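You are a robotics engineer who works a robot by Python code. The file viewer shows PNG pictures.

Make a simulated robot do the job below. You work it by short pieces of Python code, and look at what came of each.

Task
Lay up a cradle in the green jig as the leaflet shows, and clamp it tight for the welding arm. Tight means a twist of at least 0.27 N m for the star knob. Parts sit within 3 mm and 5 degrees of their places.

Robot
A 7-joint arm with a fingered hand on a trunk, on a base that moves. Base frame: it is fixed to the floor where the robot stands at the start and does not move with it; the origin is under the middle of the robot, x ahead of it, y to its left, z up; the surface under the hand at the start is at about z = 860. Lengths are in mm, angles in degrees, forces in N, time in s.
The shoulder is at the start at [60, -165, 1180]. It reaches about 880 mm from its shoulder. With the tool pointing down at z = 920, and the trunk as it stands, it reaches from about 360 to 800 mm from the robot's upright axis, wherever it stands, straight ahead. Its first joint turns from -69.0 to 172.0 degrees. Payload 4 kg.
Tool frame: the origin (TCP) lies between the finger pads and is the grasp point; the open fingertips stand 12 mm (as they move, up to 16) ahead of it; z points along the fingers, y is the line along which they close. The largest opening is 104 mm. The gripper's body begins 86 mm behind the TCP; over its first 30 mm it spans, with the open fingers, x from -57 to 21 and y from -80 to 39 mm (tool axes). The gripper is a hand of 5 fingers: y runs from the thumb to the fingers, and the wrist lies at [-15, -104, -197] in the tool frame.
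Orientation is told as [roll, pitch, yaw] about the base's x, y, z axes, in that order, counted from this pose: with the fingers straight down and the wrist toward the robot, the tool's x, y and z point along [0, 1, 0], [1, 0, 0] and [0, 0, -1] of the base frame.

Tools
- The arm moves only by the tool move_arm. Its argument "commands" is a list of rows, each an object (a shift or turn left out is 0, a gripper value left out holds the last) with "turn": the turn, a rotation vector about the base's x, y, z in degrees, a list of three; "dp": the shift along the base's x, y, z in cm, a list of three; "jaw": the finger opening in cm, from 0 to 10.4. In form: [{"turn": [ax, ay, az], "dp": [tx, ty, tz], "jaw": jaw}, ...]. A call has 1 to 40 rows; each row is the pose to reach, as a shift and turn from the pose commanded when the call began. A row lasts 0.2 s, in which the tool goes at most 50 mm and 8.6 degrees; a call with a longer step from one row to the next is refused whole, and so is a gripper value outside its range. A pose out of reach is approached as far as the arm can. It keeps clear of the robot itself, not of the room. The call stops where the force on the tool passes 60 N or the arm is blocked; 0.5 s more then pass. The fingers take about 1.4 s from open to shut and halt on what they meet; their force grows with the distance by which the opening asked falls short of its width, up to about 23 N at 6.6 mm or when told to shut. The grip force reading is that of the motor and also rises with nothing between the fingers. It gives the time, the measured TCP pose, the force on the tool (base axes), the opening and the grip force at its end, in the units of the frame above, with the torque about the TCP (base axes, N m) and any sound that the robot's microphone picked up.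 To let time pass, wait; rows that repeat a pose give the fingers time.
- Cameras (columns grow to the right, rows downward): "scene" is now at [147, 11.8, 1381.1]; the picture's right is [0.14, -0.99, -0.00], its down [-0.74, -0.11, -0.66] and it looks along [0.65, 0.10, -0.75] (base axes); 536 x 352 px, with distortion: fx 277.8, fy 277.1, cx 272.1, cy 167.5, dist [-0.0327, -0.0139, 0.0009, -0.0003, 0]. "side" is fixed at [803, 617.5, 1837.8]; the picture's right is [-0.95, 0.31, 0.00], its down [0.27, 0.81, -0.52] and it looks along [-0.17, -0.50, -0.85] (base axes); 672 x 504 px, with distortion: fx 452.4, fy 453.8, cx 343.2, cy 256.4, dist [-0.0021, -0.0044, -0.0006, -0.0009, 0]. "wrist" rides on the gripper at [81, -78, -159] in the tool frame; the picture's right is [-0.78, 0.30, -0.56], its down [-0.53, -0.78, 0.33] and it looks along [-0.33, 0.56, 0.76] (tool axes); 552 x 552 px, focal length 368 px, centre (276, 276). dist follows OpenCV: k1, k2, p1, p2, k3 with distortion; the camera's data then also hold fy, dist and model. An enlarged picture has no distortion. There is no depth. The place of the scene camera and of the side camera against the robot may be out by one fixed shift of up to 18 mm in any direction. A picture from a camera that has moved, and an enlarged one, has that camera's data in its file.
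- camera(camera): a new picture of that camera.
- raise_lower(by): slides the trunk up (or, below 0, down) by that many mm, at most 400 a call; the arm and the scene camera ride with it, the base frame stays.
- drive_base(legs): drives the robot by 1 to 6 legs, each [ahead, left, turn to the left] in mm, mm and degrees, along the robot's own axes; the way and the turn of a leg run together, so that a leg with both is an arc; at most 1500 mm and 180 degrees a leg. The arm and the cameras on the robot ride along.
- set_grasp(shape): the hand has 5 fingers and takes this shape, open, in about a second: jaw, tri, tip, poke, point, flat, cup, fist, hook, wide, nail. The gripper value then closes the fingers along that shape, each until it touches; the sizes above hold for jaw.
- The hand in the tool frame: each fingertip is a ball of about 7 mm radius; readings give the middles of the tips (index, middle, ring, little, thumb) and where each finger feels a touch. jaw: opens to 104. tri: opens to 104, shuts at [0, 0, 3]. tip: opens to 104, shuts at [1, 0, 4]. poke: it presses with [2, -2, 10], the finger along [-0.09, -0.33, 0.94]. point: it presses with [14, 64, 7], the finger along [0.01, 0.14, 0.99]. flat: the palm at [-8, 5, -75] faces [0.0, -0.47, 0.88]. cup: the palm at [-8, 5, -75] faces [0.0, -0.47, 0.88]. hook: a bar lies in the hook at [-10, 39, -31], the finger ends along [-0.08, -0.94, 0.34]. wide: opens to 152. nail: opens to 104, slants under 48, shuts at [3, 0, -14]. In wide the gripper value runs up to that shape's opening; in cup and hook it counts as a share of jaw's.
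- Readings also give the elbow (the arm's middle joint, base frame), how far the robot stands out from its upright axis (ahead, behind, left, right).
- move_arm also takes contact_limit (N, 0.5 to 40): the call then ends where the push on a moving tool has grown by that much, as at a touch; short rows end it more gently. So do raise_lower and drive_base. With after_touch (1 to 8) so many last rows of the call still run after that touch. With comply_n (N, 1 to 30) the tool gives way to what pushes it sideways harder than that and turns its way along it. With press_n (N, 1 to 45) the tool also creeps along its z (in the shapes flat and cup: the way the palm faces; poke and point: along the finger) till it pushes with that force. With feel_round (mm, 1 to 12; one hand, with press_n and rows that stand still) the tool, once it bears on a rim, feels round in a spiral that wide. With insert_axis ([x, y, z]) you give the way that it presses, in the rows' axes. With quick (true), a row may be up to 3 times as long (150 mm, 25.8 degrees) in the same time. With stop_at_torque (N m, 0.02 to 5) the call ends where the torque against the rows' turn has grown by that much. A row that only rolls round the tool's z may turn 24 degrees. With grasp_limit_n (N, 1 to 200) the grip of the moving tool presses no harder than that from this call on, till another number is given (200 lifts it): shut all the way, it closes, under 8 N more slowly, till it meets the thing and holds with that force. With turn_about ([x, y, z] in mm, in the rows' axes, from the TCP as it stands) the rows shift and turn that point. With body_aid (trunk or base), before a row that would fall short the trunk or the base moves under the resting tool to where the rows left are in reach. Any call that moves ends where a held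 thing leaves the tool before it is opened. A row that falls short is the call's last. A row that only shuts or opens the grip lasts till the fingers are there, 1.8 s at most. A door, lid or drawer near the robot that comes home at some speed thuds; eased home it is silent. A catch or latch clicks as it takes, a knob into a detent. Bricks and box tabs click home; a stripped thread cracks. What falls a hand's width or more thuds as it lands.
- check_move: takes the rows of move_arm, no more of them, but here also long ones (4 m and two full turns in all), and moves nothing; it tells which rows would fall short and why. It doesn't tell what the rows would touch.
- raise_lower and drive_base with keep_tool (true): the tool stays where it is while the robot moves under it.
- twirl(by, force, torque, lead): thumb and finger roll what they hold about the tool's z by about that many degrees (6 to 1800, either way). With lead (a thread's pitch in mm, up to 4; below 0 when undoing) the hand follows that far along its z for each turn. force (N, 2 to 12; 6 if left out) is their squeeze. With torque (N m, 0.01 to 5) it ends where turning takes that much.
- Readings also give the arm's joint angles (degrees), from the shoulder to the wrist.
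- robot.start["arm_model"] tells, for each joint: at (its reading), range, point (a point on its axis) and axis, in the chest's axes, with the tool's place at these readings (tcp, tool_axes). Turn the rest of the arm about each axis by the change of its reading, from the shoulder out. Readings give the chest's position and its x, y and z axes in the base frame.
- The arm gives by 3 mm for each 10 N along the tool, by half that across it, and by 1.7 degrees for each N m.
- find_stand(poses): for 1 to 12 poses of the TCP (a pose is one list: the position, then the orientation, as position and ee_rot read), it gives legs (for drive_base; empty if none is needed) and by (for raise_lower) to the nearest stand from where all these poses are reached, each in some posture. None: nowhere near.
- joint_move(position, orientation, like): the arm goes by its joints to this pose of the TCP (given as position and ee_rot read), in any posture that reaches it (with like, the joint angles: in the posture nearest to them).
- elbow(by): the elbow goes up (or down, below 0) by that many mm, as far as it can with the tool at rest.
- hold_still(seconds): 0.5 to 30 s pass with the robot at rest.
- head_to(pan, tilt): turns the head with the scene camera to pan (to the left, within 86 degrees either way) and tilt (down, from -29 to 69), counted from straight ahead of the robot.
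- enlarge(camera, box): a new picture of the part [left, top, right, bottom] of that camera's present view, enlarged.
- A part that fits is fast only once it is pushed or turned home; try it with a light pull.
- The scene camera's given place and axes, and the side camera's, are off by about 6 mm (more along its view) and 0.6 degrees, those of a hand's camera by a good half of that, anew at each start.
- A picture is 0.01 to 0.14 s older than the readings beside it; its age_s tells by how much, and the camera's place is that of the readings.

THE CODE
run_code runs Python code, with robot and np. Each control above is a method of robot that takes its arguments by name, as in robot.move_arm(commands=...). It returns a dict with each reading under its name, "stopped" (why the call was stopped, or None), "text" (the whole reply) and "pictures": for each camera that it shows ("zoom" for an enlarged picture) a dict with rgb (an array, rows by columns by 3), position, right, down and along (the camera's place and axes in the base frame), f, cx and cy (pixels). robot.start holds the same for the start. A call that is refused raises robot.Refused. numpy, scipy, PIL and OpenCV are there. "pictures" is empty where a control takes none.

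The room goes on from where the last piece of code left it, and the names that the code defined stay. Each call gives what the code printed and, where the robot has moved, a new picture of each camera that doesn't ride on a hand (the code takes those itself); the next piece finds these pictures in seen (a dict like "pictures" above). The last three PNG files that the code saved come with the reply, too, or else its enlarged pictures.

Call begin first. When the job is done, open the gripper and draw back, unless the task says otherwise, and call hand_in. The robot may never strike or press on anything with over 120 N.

Request:
begin()

```text
The code runs in /workdir/runs/start0.
time_s: 0.0
position: [516.5, 76.1, 1234.0]
ee_rot: [0.1, 0.1, -0.1]
ft_force: [0.3, 0.2, -0.3]
ft_torque: [-0.02, 0.0, -0.02]
opening: 103.7
finger_force: 0.1
shape: jaw
fingertips: [[6.6, 58.2, 2.7], [-11.4, 59.6, 4.1], [-28.0, 59.3, 0.1], [-42.4, 56.8, -18.9], [0.1, -59.1, 2.0]]
joint angles: [118.0, 15.9, -79.9, 92.3, -98.5, 97.8, -105.0]
elbow: [351.9, -238.6, 1337.2]
trunk travel left (down, up): [-675.0, 235.0]
robot x, y, heading: [-0.5, -2.1, -0.1]
stands out: [593.0, 240.0, 240.0, 306.0]
chest position: [3.5, -1.5, 1180.1]
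chest axes: [[1.0, 0.0, -0.0027], [0.0, 1.0, 0.0012], [0.0027, -0.0012, 1.0]]
head pan, tilt: [8.2, 48.4]
at 0 s; pictures: scene, side
```

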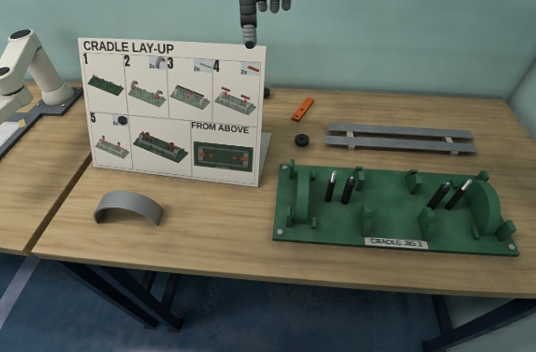

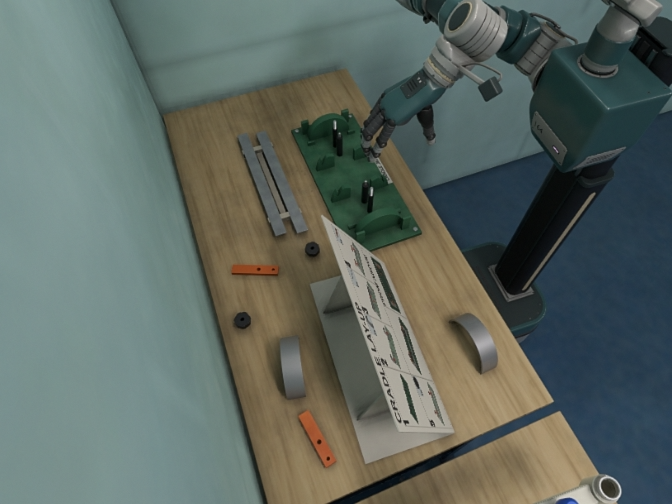

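```python
import numpy as np
from PIL import Image
print(robot.start.keys())
print(robot.start['arm_model'])
def save(p,name,scale=1):
    im=Image.fromarray(np.asarray(p['rgb']).astype(np.uint8))
    if scale!=1: im=im.resize((int(im.width*scale),int(im.height*scale)),Image.LANCZOS)
    im.save(name)
r=robot.enlarge(camera='scene',box=[75,30,275,190]); z=r['pictures']['zoom']; print(z['rgb'].shape); save(z,'a.png')
print(r['text'])
r=robot.enlarge(camera='scene',box=[80,50,175,115]); z=r['pictures']['zoom']; save(z,'b.png')
r=robot.enlarge(camera='scene',box=[165,50,270,120]); z=r['pictures']['zoom']; save(z,'c.png')
```

```text
dict_keys(['stopped', 'text', 'time_s', 'position', 'ee_rot', 'ft_force', 'ft_torque', 'opening', 'finger_force', 'shape', 'fingertips', 'joint angles', 'elbow', 'trunk travel left (down, up)', 'robot x, y, heading', 'stands out', 'chest position', 'chest axes', 'head pan, tilt', 'pictures', 'arm_model'])
{'at': [117.96, 15.95, -79.95, 92.3, -98.54, 97.81, -104.98], 'range': [[-66.0, 170.0], [-23.0, 147.0], [-147.0, 147.0], [2.0, 144.0], [-164.0, 164.0], [-115.0, 115.0], [-172.0, 172.0]], 'point': [[56.8, -93.6, 0.2], [56.8, -163.6, 0.3], [143.3, -191.5, 46.5], [348.3, -237.9, 160.0], [377.9, -144.6, 196.1], [404.5, 63.7, 253.1], [437.7, 63.7, 209.3]], 'axis': [[0.0, -1.0, 0.0012], [0.4712, -0.0011, -0.882], [0.8481, -0.2742, 0.4534], [-0.5063, -0.1668, 0.8461], [0.1223, 0.9573, 0.2619], [-0.769, 0.2582, -0.5847], [0.605, -0.0015, -0.7963]], 'slides': [False, False, False, False, False, False, False], 'tcp': [509.7, 78.4, 56.3], 'tool_axes': [[0.0007, 1.0, -0.0013], [1.0, -0.0007, 0.004], [0.0039, -0.0013, -1.0]]}
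(351, 536, 3)
2.11 times; it has an f, cx and cy of its own
at 0 s; pictures: a.png, b.png, c.png
```

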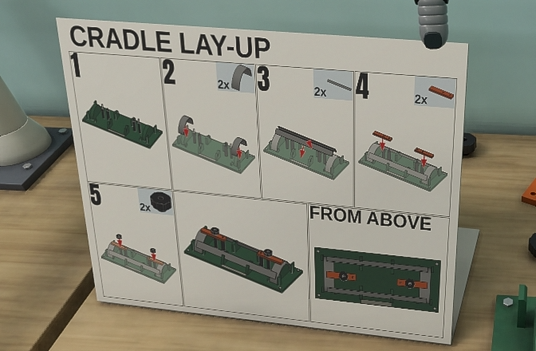

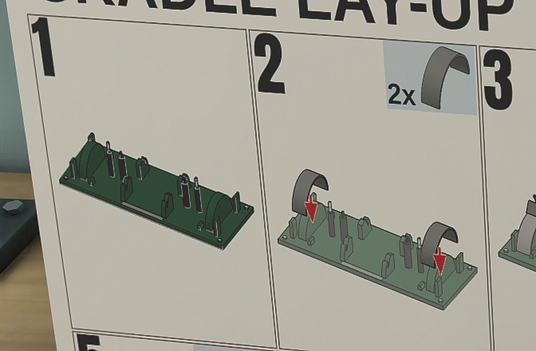

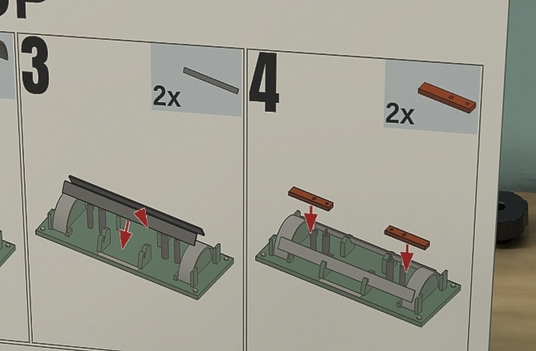

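```python
def zoom(cam,box,name,scale=1):
    r=robot.enlarge(camera=cam,box=box); z=r['pictures']['zoom']; save(z,name,scale); return z
zoom('scene',[130,120,195,175],'a.png',2)
zoom('scene',[190,130,258,180],'b.png',2)
zoom('scene',[85,110,140,165],'c.png',2)
```

```text
at 0 s; pictures: a.png, b.png, c.png
```

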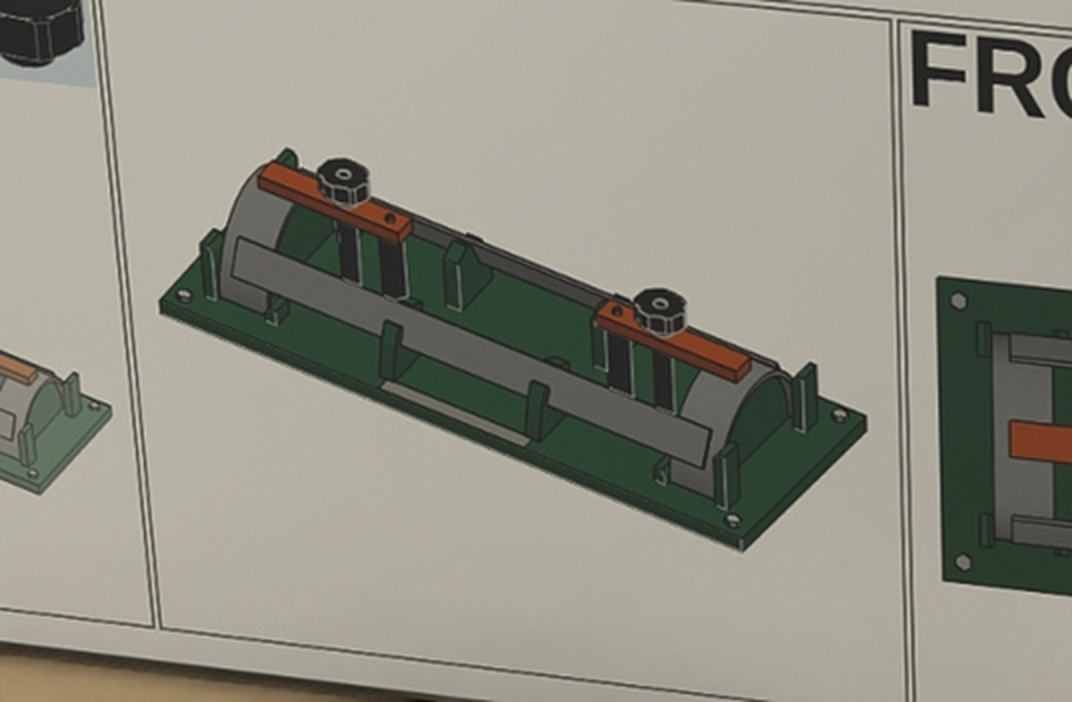

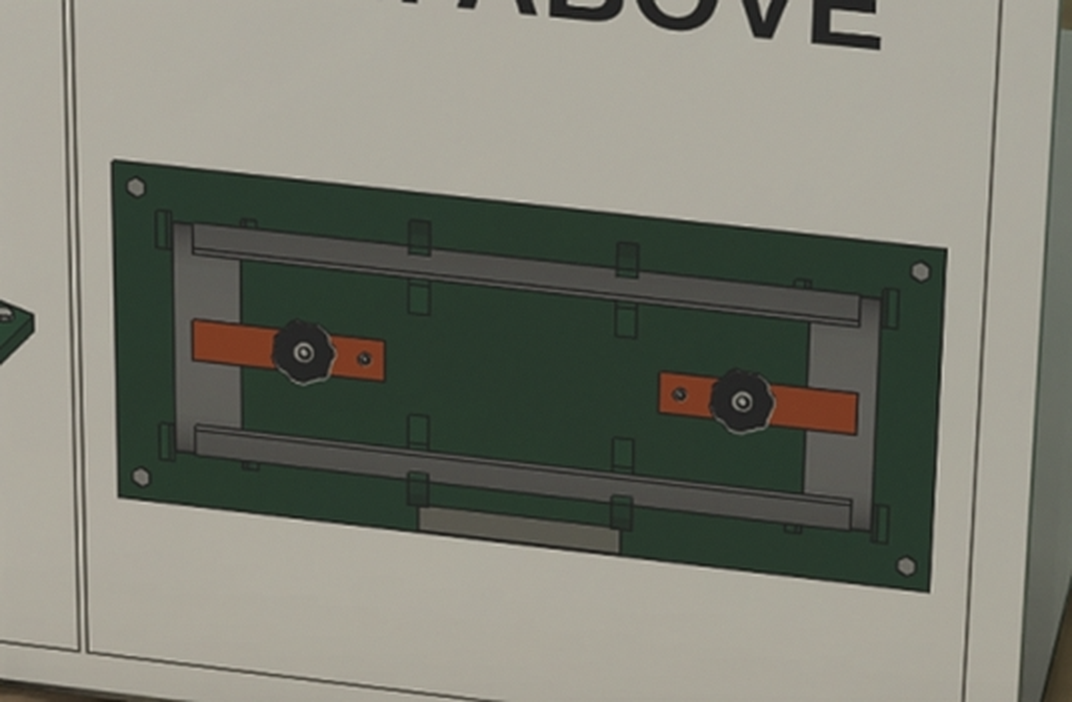

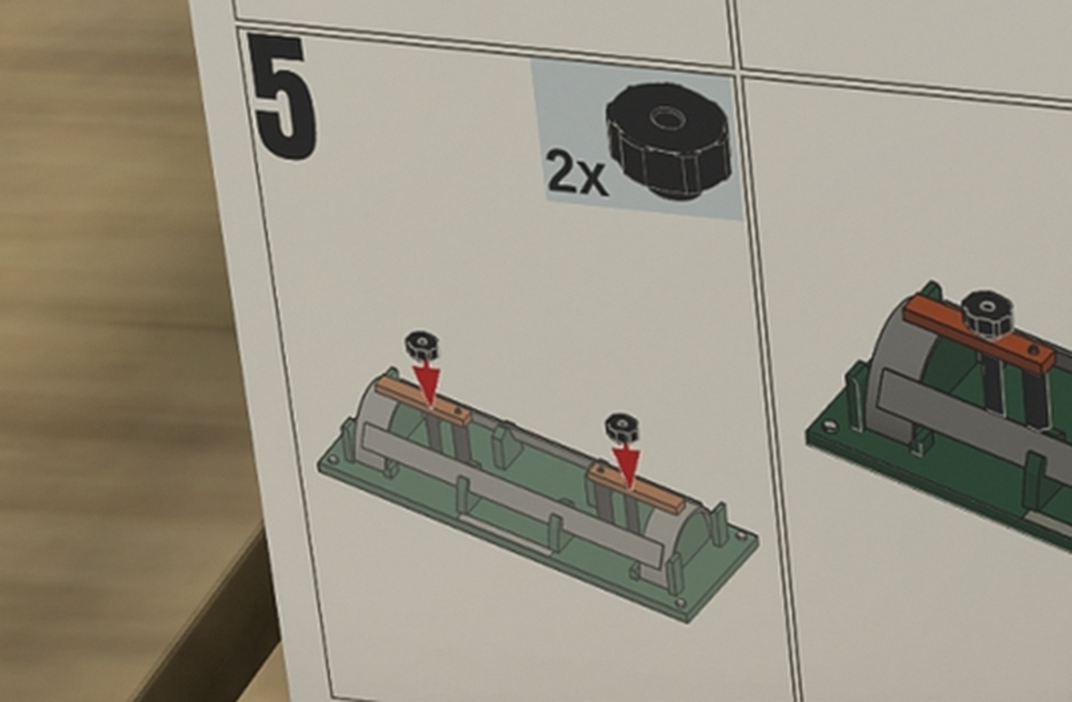

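```python
zoom('scene',[265,145,400,255],'a.png',2)
zoom('scene',[395,150,530,260],'b.png',2)
zoom('scene',[280,85,490,175],'c.png',2)
```

```text
at 0 s; pictures: a.png, b.png, c.png
```

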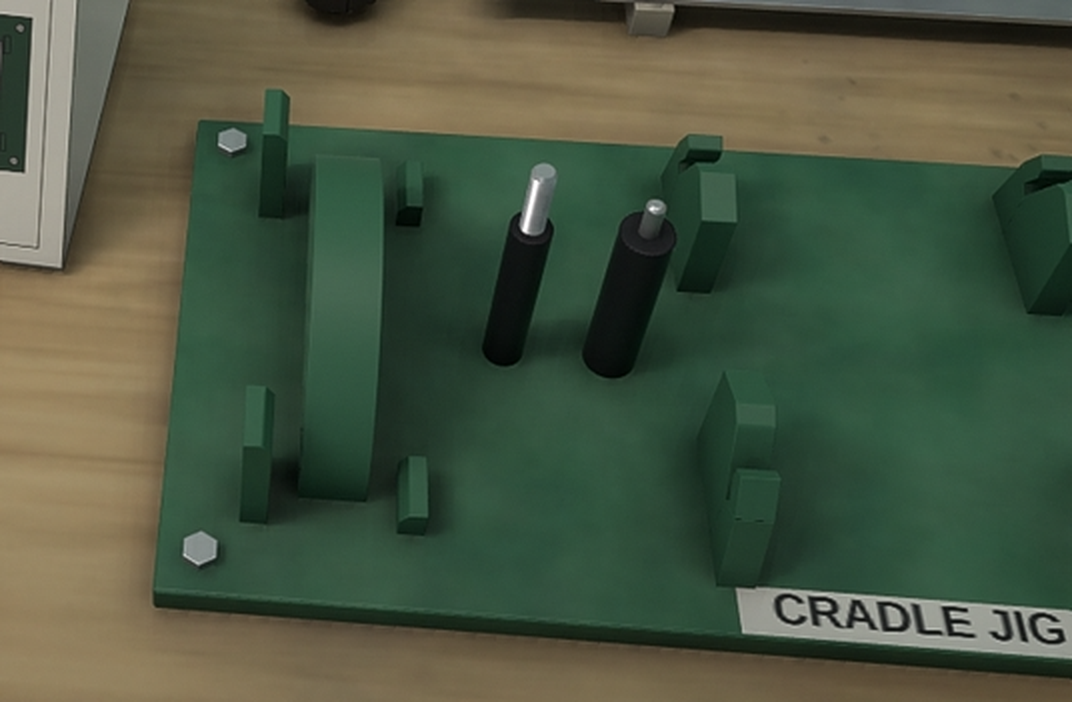

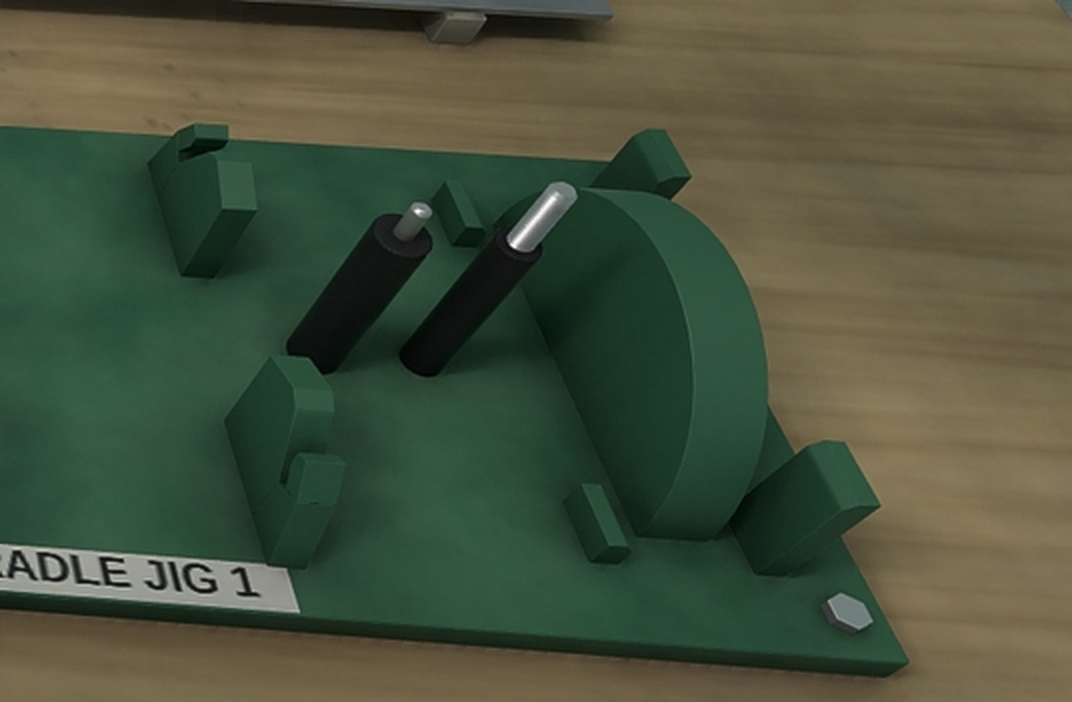

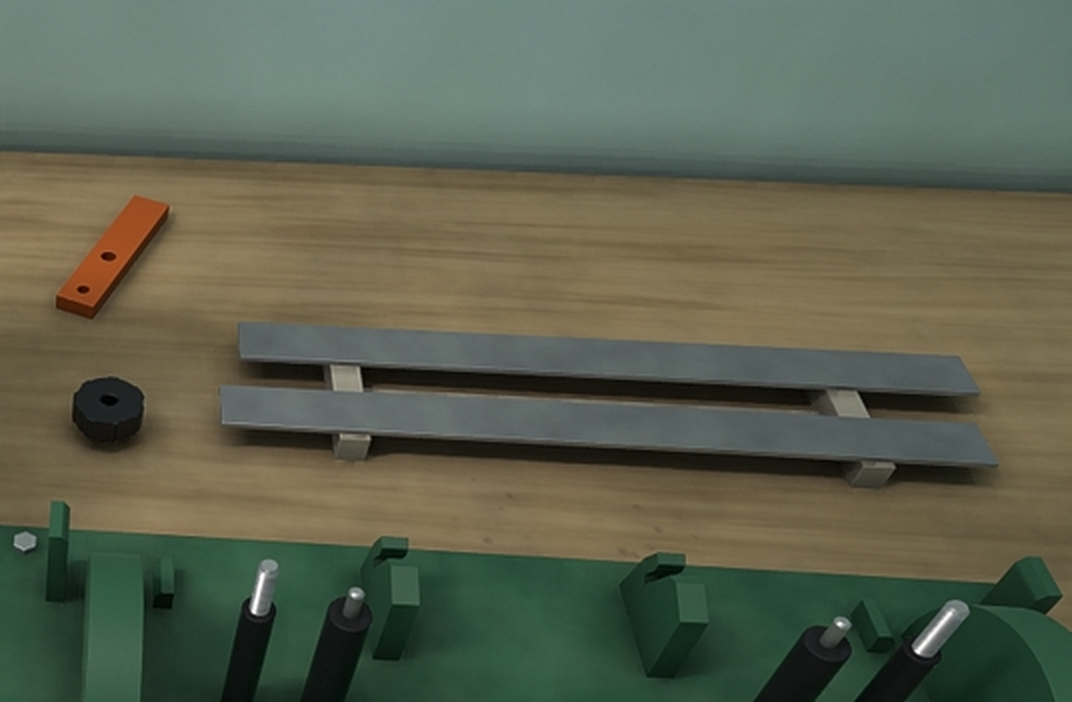

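```python
zoom('side',[280,100,430,260],'a.png',1.5)
zoom('side',[210,230,400,480],'b.png',1.5)
r=robot.camera(camera='wrist'); print(r['text']); p=r['pictures']['wrist']; save(p,'c.png'); print({k:v for k,v in p.items() if k!='rgb'})
print({k:v for k,v in robot.start['pictures']['scene'].items() if k!='rgb'})
print({k:v for k,v in robot.start['pictures']['side'].items() if k!='rgb'})
```

```text
taken
{'position': array([ 439.5,  156.6, 1393.9]), 'right': array([ 0.2976, -0.7767,  0.5552]), 'down': array([-0.7771, -0.5348, -0.3319]), 'along': array([ 0.5546, -0.3326, -0.7627]), 'f': 368.0, 'cx': 276.0, 'cy': 276.0, 'age_s': 0.045}
{'position': array([ 147. ,   11.8, 1381.1]), 'right': array([ 0.1432, -0.9897, -0.0016]), 'down': array([-0.7423, -0.1063, -0.6616]), 'along': array([ 0.6546,  0.0959, -0.7498]), 'f': 277.8, 'cx': 272.1, 'cy': 167.5, 'fy': 277.1, 'dist': array([-0.0327, -0.0139,  0.0009, -0.0003,  0.    ]), 'model': 'radial', 'age_s': 0.027}
{'position': array([ 803. ,  617.5, 1837.8]), 'right': array([-0.9492,  0.3148,  0.    ]), 'down': array([ 0.2681,  0.8083, -0.5242]), 'along': array([-0.165 , -0.4975, -0.8516]), 'f': 452.4, 'cx': 343.2, 'cy': 256.4, 'fy': 453.8, 'dist': array([-0.0021, -0.0044, -0.0006, -0.0009,  0.    ]), 'model': 'radial', 'age_s': 0.041}
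at 0 s; pictures: a.png, b.png, c.png
```

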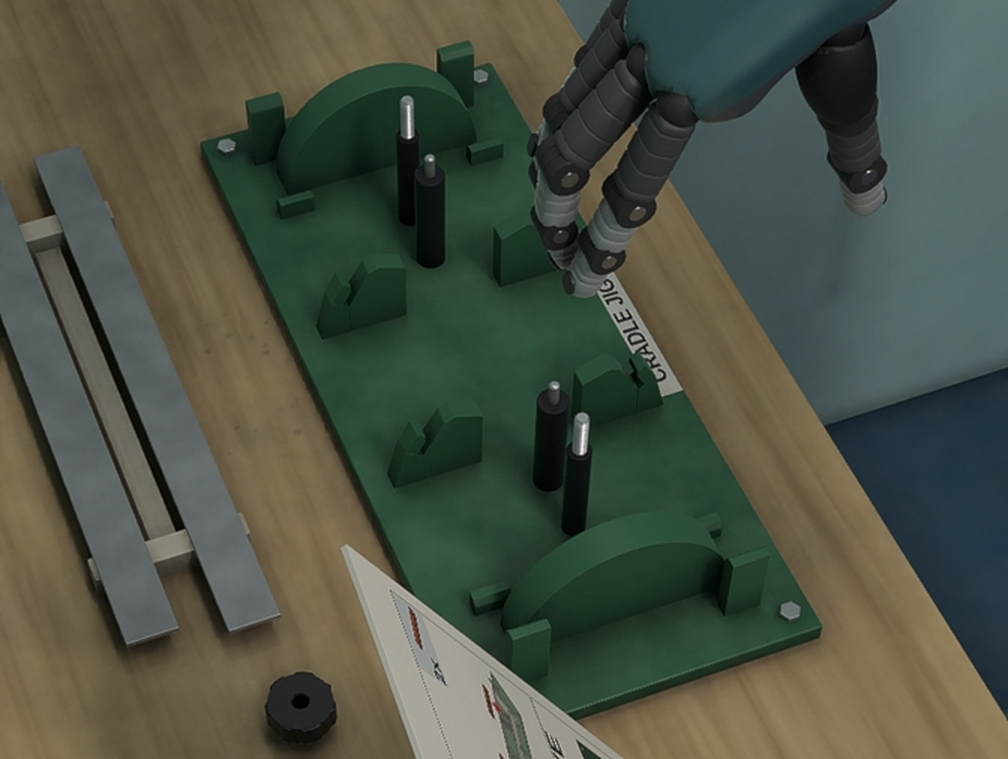

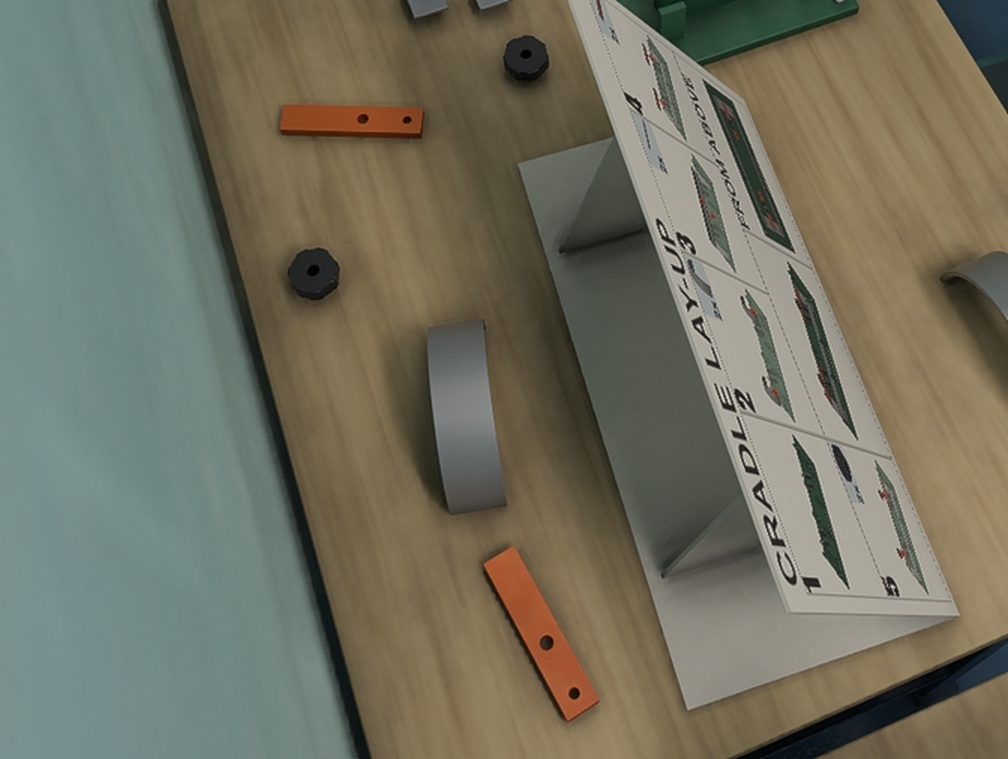

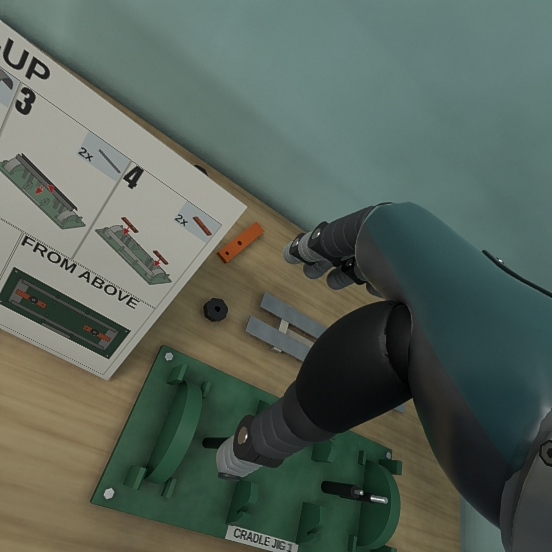

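```python
import cv2
from scipy.spatial.transform import Rotation as Rot
np.set_printoptions(precision=1,suppress=True)
def camR(p):
    R=np.array([p['right'],p['down'],p['along']],float).T
    U,S,Vt=np.linalg.svd(R); return U@Vt
def ray(p,uv):
    fx=p['f']; fy=p.get('fy',fx)
    K=np.array([[fx,0,p['cx']],[0,fy,p['cy']],[0,0,1.]])
    d=p.get('dist',None)
    if d is not None and np.any(np.asarray(d)!=0):
        x=cv2.undistortPoints(np.array([[uv]],float),K,np.asarray(d,float))[0,0]
    else: x=np.array([(uv[0]-p['cx'])/fx,(uv[1]-p['cy'])/fy])
    v=camR(p)@np.array([x[0],x[1],1.]); return np.asarray(p['position'],float),v/np.linalg.norm(v)
def onz(p,uv,z):
    o,v=ray(p,uv); return o+v*(z-o[2])/v[2]
def proj(p,X):
    X=np.atleast_2d(np.asarray(X,float)); c=(X-np.asarray(p['position']))@camR(p)
    fx=p['f']; fy=p.get('fy',fx); d=p.get('dist',None)
    K=np.array([[fx,0,p['cx']],[0,fy,p['cy']],[0,0,1.]])
    uv,_=cv2.projectPoints(c,np.zeros(3),np.zeros(3),K,np.asarray(d,float) if d is not None else np.zeros(5))
    return uv[:,0,:]
def tri(obs):
    A=np.zeros((3,3)); b=np.zeros(3); rs=[ray(p,uv) for p,uv in obs]
    for o,v in rs:
        M=np.eye(3)-np.outer(v,v); A+=M; b+=M@o
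    X=np.linalg.solve(A,b)
    return X,[round(float(np.linalg.norm(np.cross(X-o,v))),1) for o,v in rs]
S0=robot.start['pictures']['scene']; D0=robot.start['pictures']['side']; W0=p
for n,uv in dict(archA_end1=(460,318),archA_end2=(488,371),archB_e1=(290,339),archB_e2=(296,397),strap2_a=(304,413),strap2_b=(330,465),strap1a=(232,269),strap1b=(279,270),knob1=(312,248),knob2=(242,320),bar_a=(242,135),bar_b=(280,235),bar2a=(262,132),bar2b=(302,232),leaf1=(311,284),leaf2=(366,463),leaf3=(455,432),tab1=(164,114),tab2=(345,69),tab3=(553,402),tab4=(270,503)).items():
    print(n,onz(D0,uv,865))
for n,uv in dict(j1=(279,165),j2=(273,239),j3=(518,253),arch1=(97,221),arch2=(160,222),leafb1=(94,168),leafb2=(259,186),tab=(33,253),tab2=(500,298),tab3=(507,99)).items():
    print(n,onz(S0,uv,865))
print('leaf top R',tri([(S0,(267,46)),(D0,(321,215)),(W0,(246,207))]))
print('leaf top L',tri([(S0,(78,37)),(D0,(399,431))]))
print('knob',tri([(S0,(302,138)),(D0,(312,248)),(W0,(215,309))]))
print('bolt',tri([(S0,(280,232)),(D0,(415,228)),(W0,(108,494))]))
```

```text
archA_end1 [408.9 294.6 865. ]
archA_end2 [406.1 427.6 865. ]
archB_e1 [798.3 219.6 865. ]
archB_e2 [819.4 349.1 865. ]
strap2_a [812.2 386.1 865. ]
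strap2_b [790.5 497.7 865. ]
strap1a [887.9  -2.9 865. ]
strap1b [778.   36.5 865. ]
knob1 [682.2   0.3 865. ]
knob2 [892.2 139.4 865. ]
bar_a [ 769.4 -454.4  865. ]
bar_b [749.9 -64.3 865. ]
bar2a [ 709.2 -447.9  865. ]
bar2b [693.1 -55.5 865. ]
leaf1 [713.6  99.1 865. ]
leaf2 [722.  516.7 865. ]
leaf3 [529.9 519.6 865. ]
tab1 [ 982.2 -621.9  865. ]
tab2 [ 374.8 -653.5  865. ]
tab3 [307.  530.7 865. ]
tab4 [918.1 524.8 865. ]
j1 [608.3  62.  865. ]
j2 [406.6  48.3 865. ]
j3 [ 440.4 -445.9  865. ]
arch1 [392.2 428.6 865. ]
arch2 [410.7 291.4 865. ]
leafb1 [532.7 521.5 865. ]
leafb2 [535.9  99.9 865. ]
tab [302.  521.6 865. ]
tab2 [ 344.6 -374.9  865. ]
tab3 [1010.8 -652.2  865. ]
leaf top R (array([ 677.5,   99.2, 1131.9]), [1.5, 2.5, 2.0])
leaf top L (array([ 683.1,  518.6, 1131.1]), [0.2, 0.2])
knob (array([686.5,  13.8, 890.6]), [1.8, 2.6, 0.9])
bolt (array([417.5,  34.5, 881.2]), [2.1, 3.1, 5.1])
at 0 s; pictures: none, as the robot has not moved
```

```python
import time,datetime
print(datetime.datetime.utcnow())
ims=[]
for pan,tilt in [(0,69),(55,55),(-55,55),(-80,20)]:
    r=robot.head_to(pan=pan,tilt=tilt)
    p=robot.camera(camera='scene')['pictures']['scene']; ims.append(p)
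print(r['text'])
g=np.vstack([np.hstack([ims[0]['rgb'],ims[1]['rgb']]),np.hstack([ims[2]['rgb'],ims[3]['rgb']])])
Image.fromarray(g).save('a.png')
room=ims
robot.head_to(pan=0,tilt=48)
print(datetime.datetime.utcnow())
```

```text
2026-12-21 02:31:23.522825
time_s: 6.6
position: [516.6, 76.1, 1234.3]
ee_rot: [0.1, 0.1, -0.1]
ft_force: [1.6, 0.2, 0.2]
ft_torque: [0.02, 0.01, 0.0]
opening: 103.7
finger_force: 0.0
shape: jaw
fingertips: [[6.6, 58.2, 2.7], [-11.4, 59.6, 4.1], [-28.0, 59.3, 0.1], [-42.4, 56.8, -18.9], [0.1, -59.1, 2.0]]
joint angles: [118.0, 15.9, -79.9, 92.2, -98.5, 97.8, -105.0]
elbow: [352.6, -242.6, 1342.1]
trunk travel left (down, up): [-675.0, 235.0]
robot x, y, heading: [-0.5, -2.1, -0.1]
stands out: [593.0, 240.0, 240.0, 306.0]
chest position: [3.4, -1.6, 1180.1]
chest axes: [[1.0, 0.0, -0.0027], [0.0, 1.0, 0.0013], [0.0027, -0.0013, 1.0]]
head pan, tilt: [-80.1, 20.1]
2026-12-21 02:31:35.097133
at 8 s; pictures: scene, side, a.png
```

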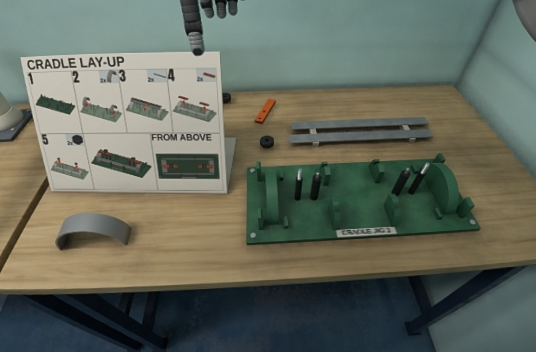

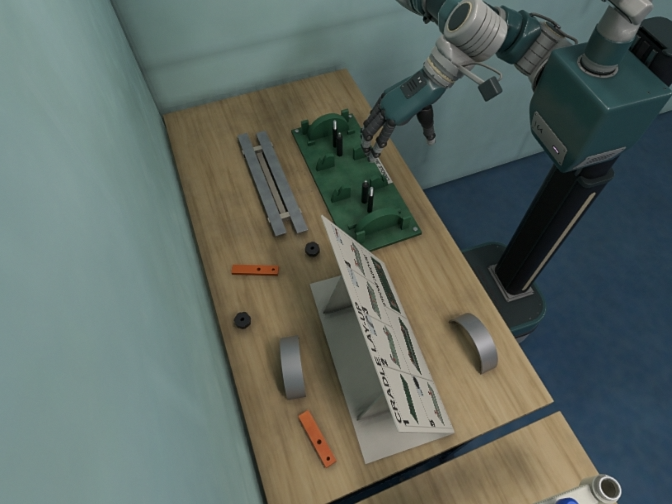

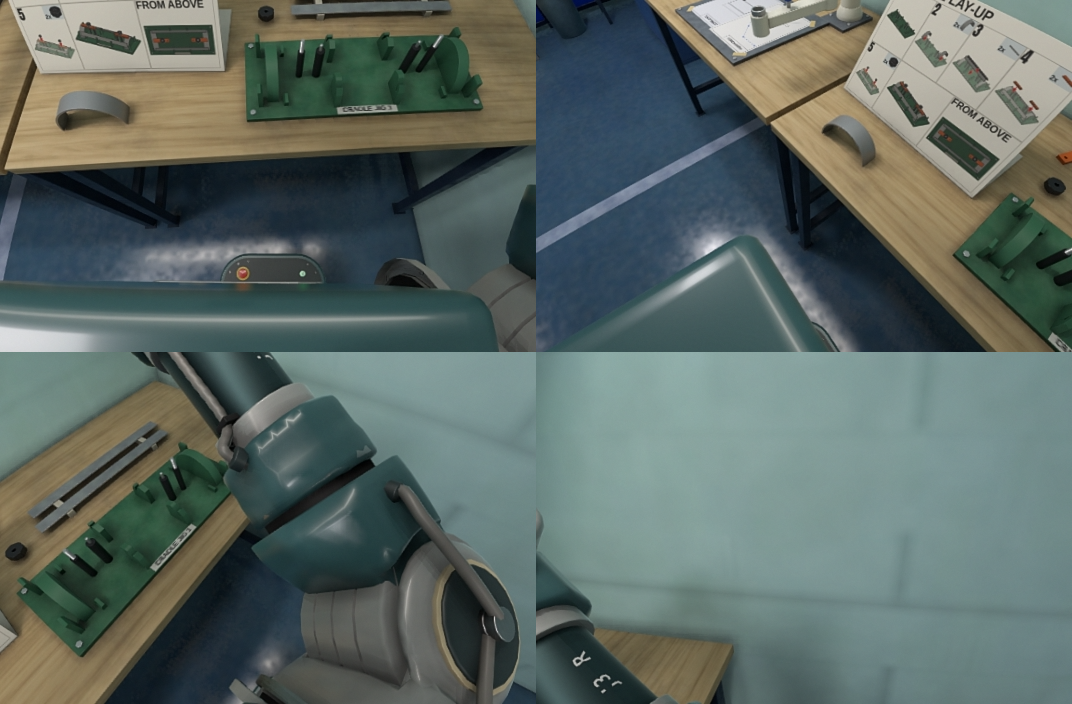

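```python
print('right wall floor',onz(room[0],(422,260),0),onz(room[0],(412,215),0),onz(D0,(425,189),0),onz(D0,(540,160),0))
print('legs',onz(room[0],(398,211),0),onz(room[0],(175,222),0),onz(room[0],(155,224),0))
print('table front',onz(room[0],(10,170),860),onz(room[0],(520,143),860))
R0=np.array([[0,1,0],[1,0,0],[0,0,-1]],float).T
def RfromE(e): return Rot.from_euler('xyz',e,degrees=True).as_matrix()@R0
def EfromR(R): return Rot.from_matrix(R@R0.T).as_euler('xyz',degrees=True)
st={}
def upd(r):
    if 'position' in r: st.clear(); st.update({k:v for k,v in r.items() if k!='pictures'})
    return r
def rd(): return upd(robot.hold_still(seconds=0.5))
def P(): return np.array(st['position'],float)
def RR(): return RfromE(st['ee_rot'])
def show(tag=''):
    print(tag,'t',st['time_s'],'pos',st['position'],'rot',st['ee_rot'],'F',st['ft_force'],'T',st['ft_torque'],'open',st['opening'],'ff',st['finger_force'],'stop',st['stopped'])
    known={'stopped','text','time_s','position','ee_rot','ft_force','ft_torque','opening','finger_force','shape','fingertips','joint angles','elbow','trunk travel left (down, up)','robot x, y, heading','stands out','chest position','chest axes','head pan, tilt'}
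    ex={k:v for k,v in st.items() if k not in known}
    if ex: print('    ',ex)
def rows_to(pos,R=None,jaw=None,step=30,astep=6,p0=None,R0_=None):
    p0=P() if p0 is None else p0; Rc=RR() if R0_ is None else R0_
    d=np.asarray(pos,float)-p0
    rv=np.zeros(3) if R is None else Rot.from_matrix(R@Rc.T).as_rotvec(degrees=True)
    n=int(max(1,np.ceil(np.linalg.norm(d)/step),np.ceil(np.linalg.norm(rv)/astep)))
    rows=[]
    for i in range(1,n+1):
        w={'dp':list(map(float,d*i/n/10)),'turn':list(map(float,rv*i/n))}
        if jaw is not None: w['jaw']=jaw/10
        rows.append(w)
    return rows
AM=robot.start['arm_model']
def fk(q,chest_p=None,chest_R=None):
    # returns joint points, tcp, tool R in base frame
    R=np.eye(3); t=np.zeros(3); pts=[]
    for i in range(7):
        a=np.array(AM['axis'][i],float); a/=np.linalg.norm(a); p=np.array(AM['point'][i],float)
        pts.append(R@p+t)
        Ri=Rot.from_rotvec(a*np.radians(q[i]-AM['at'][i])).as_matrix()
        t=R@(p-Ri@p)+t; R=R@Ri
    tcp=R@np.array(AM['tcp'])+t; Rt=R@np.array(AM['tool_axes']).T
    cp=np.array(st['chest position']) if chest_p is None else np.array(chest_p)
    cR=np.array(st['chest axes']).T if chest_R is None else chest_R
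    return np.array(pts)@cR.T+cp, cR@tcp+cp, cR@Rt
rd(); show(); print(fk(st['joint angles']), st['elbow'])
```

```text
right wall floor [ 178.3 -702.5    0. ] [ 391.8 -691.1    0. ] [ -91.4 -714.1    0. ] [-775.1 -703.8    0. ]
legs [ 412.1 -623.8    0. ] [356.3 474.2   0. ] [345.8 571.5   0. ]
table front [303.7 520.1 860. ] [ 364.8 -509.5  860. ]
 t 9.0 pos [516.5, 76.1, 1233.9] rot [0.1, 0.1, -0.1] F [0.3, 0.6, -0.9] T [0.0, 0.02, 0.01] open 103.7 ff 0.1 stop None
     {'mean force': [-0.18, -0.17, 0.22]}
(array([[  60.3,  -95.1, 1180. ],
       [  60.3, -165.1, 1180.1],
       [ 147. , -193.1, 1225.9],
       [ 352.3, -239.9, 1338.6],
       [ 382.1, -146.7, 1374.8],
       [ 409. ,   61.5, 1432.2],
       [ 442. ,   61.6, 1388.2]]), array([ 513.4,   76.7, 1235. ]), array([[ 0.,  1., -0.],
       [ 1., -0.,  0.],
       [ 0., -0., -1.]])) [352.4, -241.8, 1340.6]
at 9 s; pictures: scene, side
```

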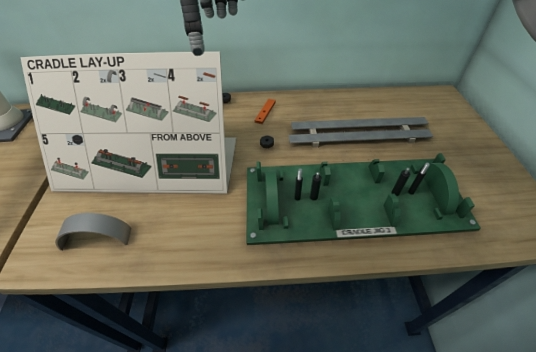

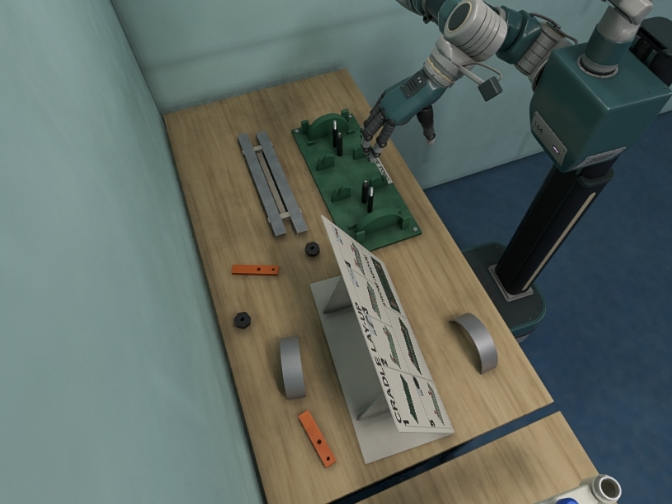

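```python
def go(pos,e=None,jaw=None,step=30,astep=6,check=True,quiet=False,**kw):
    R=None if e is None else (RfromE(e) if np.ndim(e)==1 else np.asarray(e))
    rows=rows_to(pos,R,jaw,step,astep)
    assert len(rows)<=40,len(rows)
    if check:
        c=robot.check_move(commands=rows)
        global lastcheck; lastcheck=c
        if 'short' in c['text'] and not c['text'].lower().startswith(('no ','all ')):
            print('CHECK:',c['text']); return None
    r=upd(robot.move_arm(commands=rows,**kw))
    if not quiet: show()
    return r
c=robot.check_move(commands=rows_to([480,-100,1150])); print(c)
c=robot.check_move(commands=rows_to([1000,-100,1150])); print(c)
```

```text
{'stopped': None, 'text': 'every row is in reach\nfingertips at the last pose, as now bent (base frame): [[537.0, -94.0, 1147.0], [538.0, -111.0, 1146.0], [538.0, -128.0, 1150.0], [536.0, -143.0, 1169.0], [420.0, -99.0, 1148.0]]', 'every row is in reach': '', 'fingertips at the last pose, as now bent (base frame)': [[537.0, -94.0, 1147.0], [538.0, -111.0, 1146.0], [538.0, -128.0, 1150.0], [536.0, -143.0, 1169.0], [420.0, -99.0, 1148.0]], 'pictures': {}}
{'stopped': None, 'text': 'would fall short: row 10, 11, 12, 13, 14, 15, 16, 17, 18 (row 10: the arm is stretched; short by 5.0 mm and 0.0 degrees; no clear posture reaches the last pose from here; it does with the base 300.0 mm ahead and 0.0 to the left; with body_aid the robot looks for a place from which the rows are in reach)\nfingertips at the last pose, as now bent (base frame): [[1057.0, -94.0, 1147.0], [1058.0, -111.0, 1146.0], [1058.0, -128.0, 1150.0], [1056.0, -143.0, 1169.0], [940.0, -99.0, 1148.0]]', 'would fall short': 'row 10, 11, 12, 13, 14, 15, 16, 17, 18 (row 10: the arm is stretched; short by 5.0 mm and 0.0 degrees; no clear posture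 reaches the last pose from here; it does with the base 300.0 mm ahead and 0.0 to the left; with body_aid the robot looks for a place from which the rows are in reach)', 'fingertips at the last pose, as now bent (base frame)': [[1057.0, -94.0, 1147.0], [1058.0, -111.0, 1146.0], [1058.0, -128.0, 1150.0], [1056.0, -143.0, 1169.0], [940.0, -99.0, 1148.0]], 'pictures': {}}
at 9 s; pictures: scene, side
```

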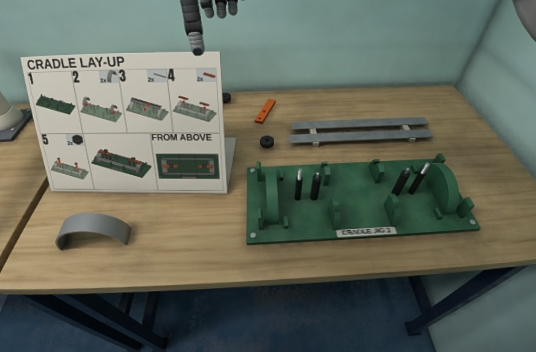

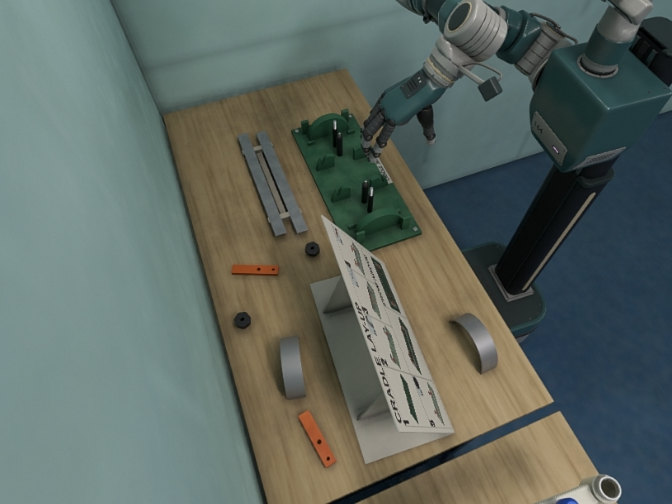

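```python
def go(pos,e=None,jaw=None,step=30,astep=6,check=True,quiet=False,**kw):
    R=None if e is None else (RfromE(e) if np.ndim(e)==1 else np.asarray(e))
    rows=rows_to(pos,R,jaw,step,astep)
    assert len(rows)<=40,len(rows)
    if check:
        c=robot.check_move(commands=rows)
        if 'would fall short' in c:
            raise RuntimeError('CHECK: '+c['would fall short'])
    r=upd(robot.move_arm(commands=rows,**kw))
    if not quiet: show()
    return r
def chk(pos,e=None):
    R=None if e is None else (RfromE(e) if np.ndim(e)==1 else np.asarray(e))
    c=robot.check_move(commands=rows_to(pos,R,None,45,8)[:40]); return c.get('would fall short','ok')
go([500,-150,1130],[0,0,0])
print(st['joint angles'],st['elbow'],st['chest position'])
p=robot.camera(camera='wrist')['pictures']['wrist']; save(p,'a.png')
z=robot.enlarge(camera='wrist',box=[0,184,184,368])['pictures']['zoom']; save(z,'b.png')
print({k:v for k,v in p.items() if k!='rgb'}); print({k:v for k,v in z.items() if k!='rgb'})
```

```text
t 11.9 pos [500.6, -149.4, 1129.9] rot [0.1, 0.1, -0.2] F [0.6, -0.6, 0.0] T [-0.01, -0.02, 0.04] open 103.7 ff 0.0 stop None
     {"joints allow a turn about the tool's z of": [310.0, -40.0]}
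[106.3, 56.4, -80.7, 120.2, -103.9, 88.8, -117.0] [254.8, -437.5, 1240.8] [3.8, -3.7, 1180.0]
{'position': array([ 422. ,  -68.8, 1289.1]), 'right': array([ 0.3, -0.8,  0.6]), 'down': array([-0.8, -0.5, -0.3]), 'along': array([ 0.6, -0.3, -0.8]), 'f': 368.0, 'cx': 276.0, 'cy': 276.0, 'age_s': 0.027}
{'position': array([ 422. ,  -68.8, 1289.1]), 'right': array([ 0.3, -0.8,  0.6]), 'down': array([-0.8, -0.5, -0.3]), 'along': array([ 0.6, -0.3, -0.8]), 'f': 1104.0, 'cx': 828.0, 'cy': 276.0, 'age_s': 0.027}
at 12 s; pictures: scene, side, a.png, b.png
```

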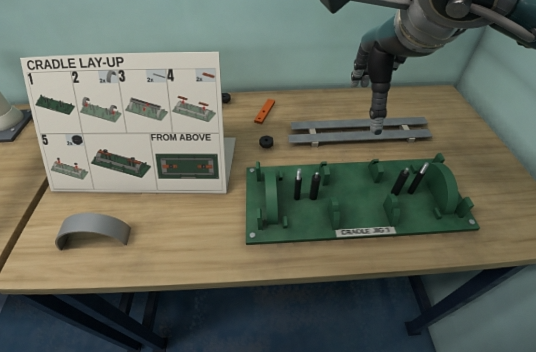

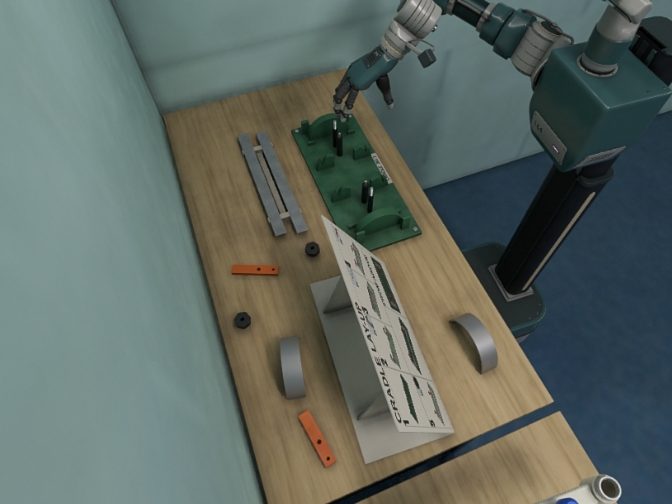

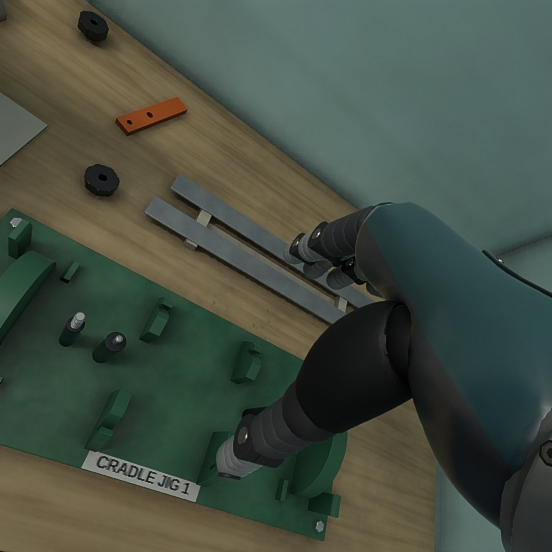

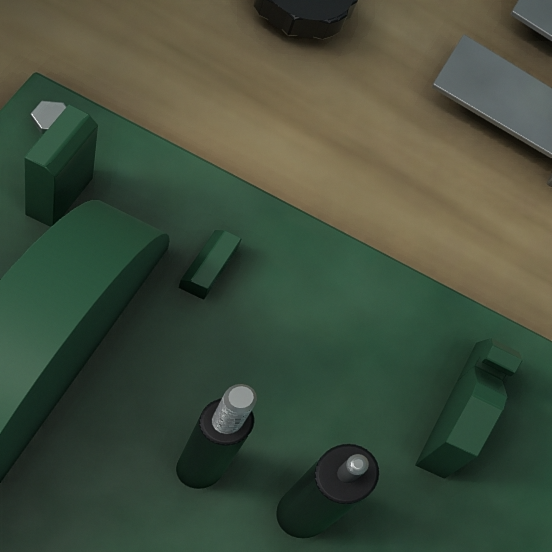

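```python
V={}
def hires(name,cam='wrist',k=3,tiles=None):
    p=robot.camera(camera=cam)['pictures'][cam]
    H,W=p['rgb'].shape[:2]
    if cam!='wrist': raise ValueError
    s=W//k
    big=cv2.resize(p['rgb'],(W*k,H*k),interpolation=cv2.INTER_LINEAR)
    for j in range(k):
        for i in range(k):
            if tiles is not None and (i,j) not in tiles: continue
            z=robot.enlarge(camera=cam,box=[i*s,j*s,(i+1)*s,(j+1)*s])['pictures']['zoom']
            big[j*W:(j+1)*W,i*W:(i+1)*W]=z['rgb']
    q=dict(p); q['rgb']=big; q['f']=p['f']*k; q['cx']=p['cx']*k-0.5; q['cy']=p['cy']*k-0.5
    q['tcp']=P(); q['R']=RR(); q['raw']={kk:np.array(p[kk]) for kk in ('position','right','down','along')}; q['base']=st['robot x, y, heading']
    V[name]=q; return q
t=time.time(); hires('v0'); print(time.time()-t)
from scipy.optimize import least_squares
LIM=np.array(AM['range'])
def chestpose(base=None,h=None):
    if base is None: base=st['robot x, y, heading']
    if h is None: h=st['chest position'][2]
    Rz=Rot.from_euler('z',base[2],degrees=True).as_matrix()
    return np.array([base[0],base[1],h])+Rz@np.array([4,0,0.]),Rz
def ik_all(pos,R,base=None,h=None,n=24):
    # analytic-ish: numeric for a range of joint-3 seeds
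    cp,cR=chestpose(base,h); sols=[]
    rng=np.random.default_rng(0)
    for i in range(n):
        q0=rng.uniform(LIM[:,0],LIM[:,1])
        def f(q):
            _,t,Rt=fk(q,cp,cR)
            return np.r_[(t-pos),Rot.from_matrix(Rt@R.T).as_rotvec(degrees=True)*3]
        s=least_squares(f,q0,bounds=(LIM[:,0],LIM[:,1]),max_nfev=40)
        if s.cost<1: sols.append((s.x,fk(s.x,cp,cR)[0][3]))
    return sols
for pos,e in [([480,-50,1100],[0,0,0]),([480,-300,1080],[0,0,0]),([500,-150,1100],[0,0,45]),([500,-100,1100],[0,0,90]),([500,-300,1100],[0,0,-45]),([500,-300,1100],[0,0,-90]),([550,-250,1100],[0,25,0]),([450,-200,1050],[0,-25,0])]:
    print(pos,e,chk(pos,e))
```

```text
7.86025333404541
[480, -50, 1100] [0, 0, 0] ok
[480, -300, 1080] [0, 0, 0] ok
[500, -150, 1100] [0, 0, 45] ok
[500, -100, 1100] [0, 0, 90] row 7, 8, 9, 10, 11, 12 (row 7: joint 7 at its end (1 is at the shoulder); short by 3.0 mm and 5.0 degrees; another posture of the arm reaches the last pose; with body_aid the robot looks for a place from which the rows are in reach)
[500, -300, 1100] [0, 0, -45] ok
[500, -300, 1100] [0, 0, -90] ok
[550, -250, 1100] [0, 25, 0] ok
[450, -200, 1050] [0, -25, 0] row 4 (row 4: joint 4 at its end (1 is at the shoulder); short by 27.0 mm and 6.0 degrees; the last pose is in reach with the trunk moved by -150.0 mm; with body_aid the robot looks for a place from which the rows are in reach)
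at 12 s; pictures: scene, side, 041_zoom.png, 042_zoom.png, 043_zoom.png
```

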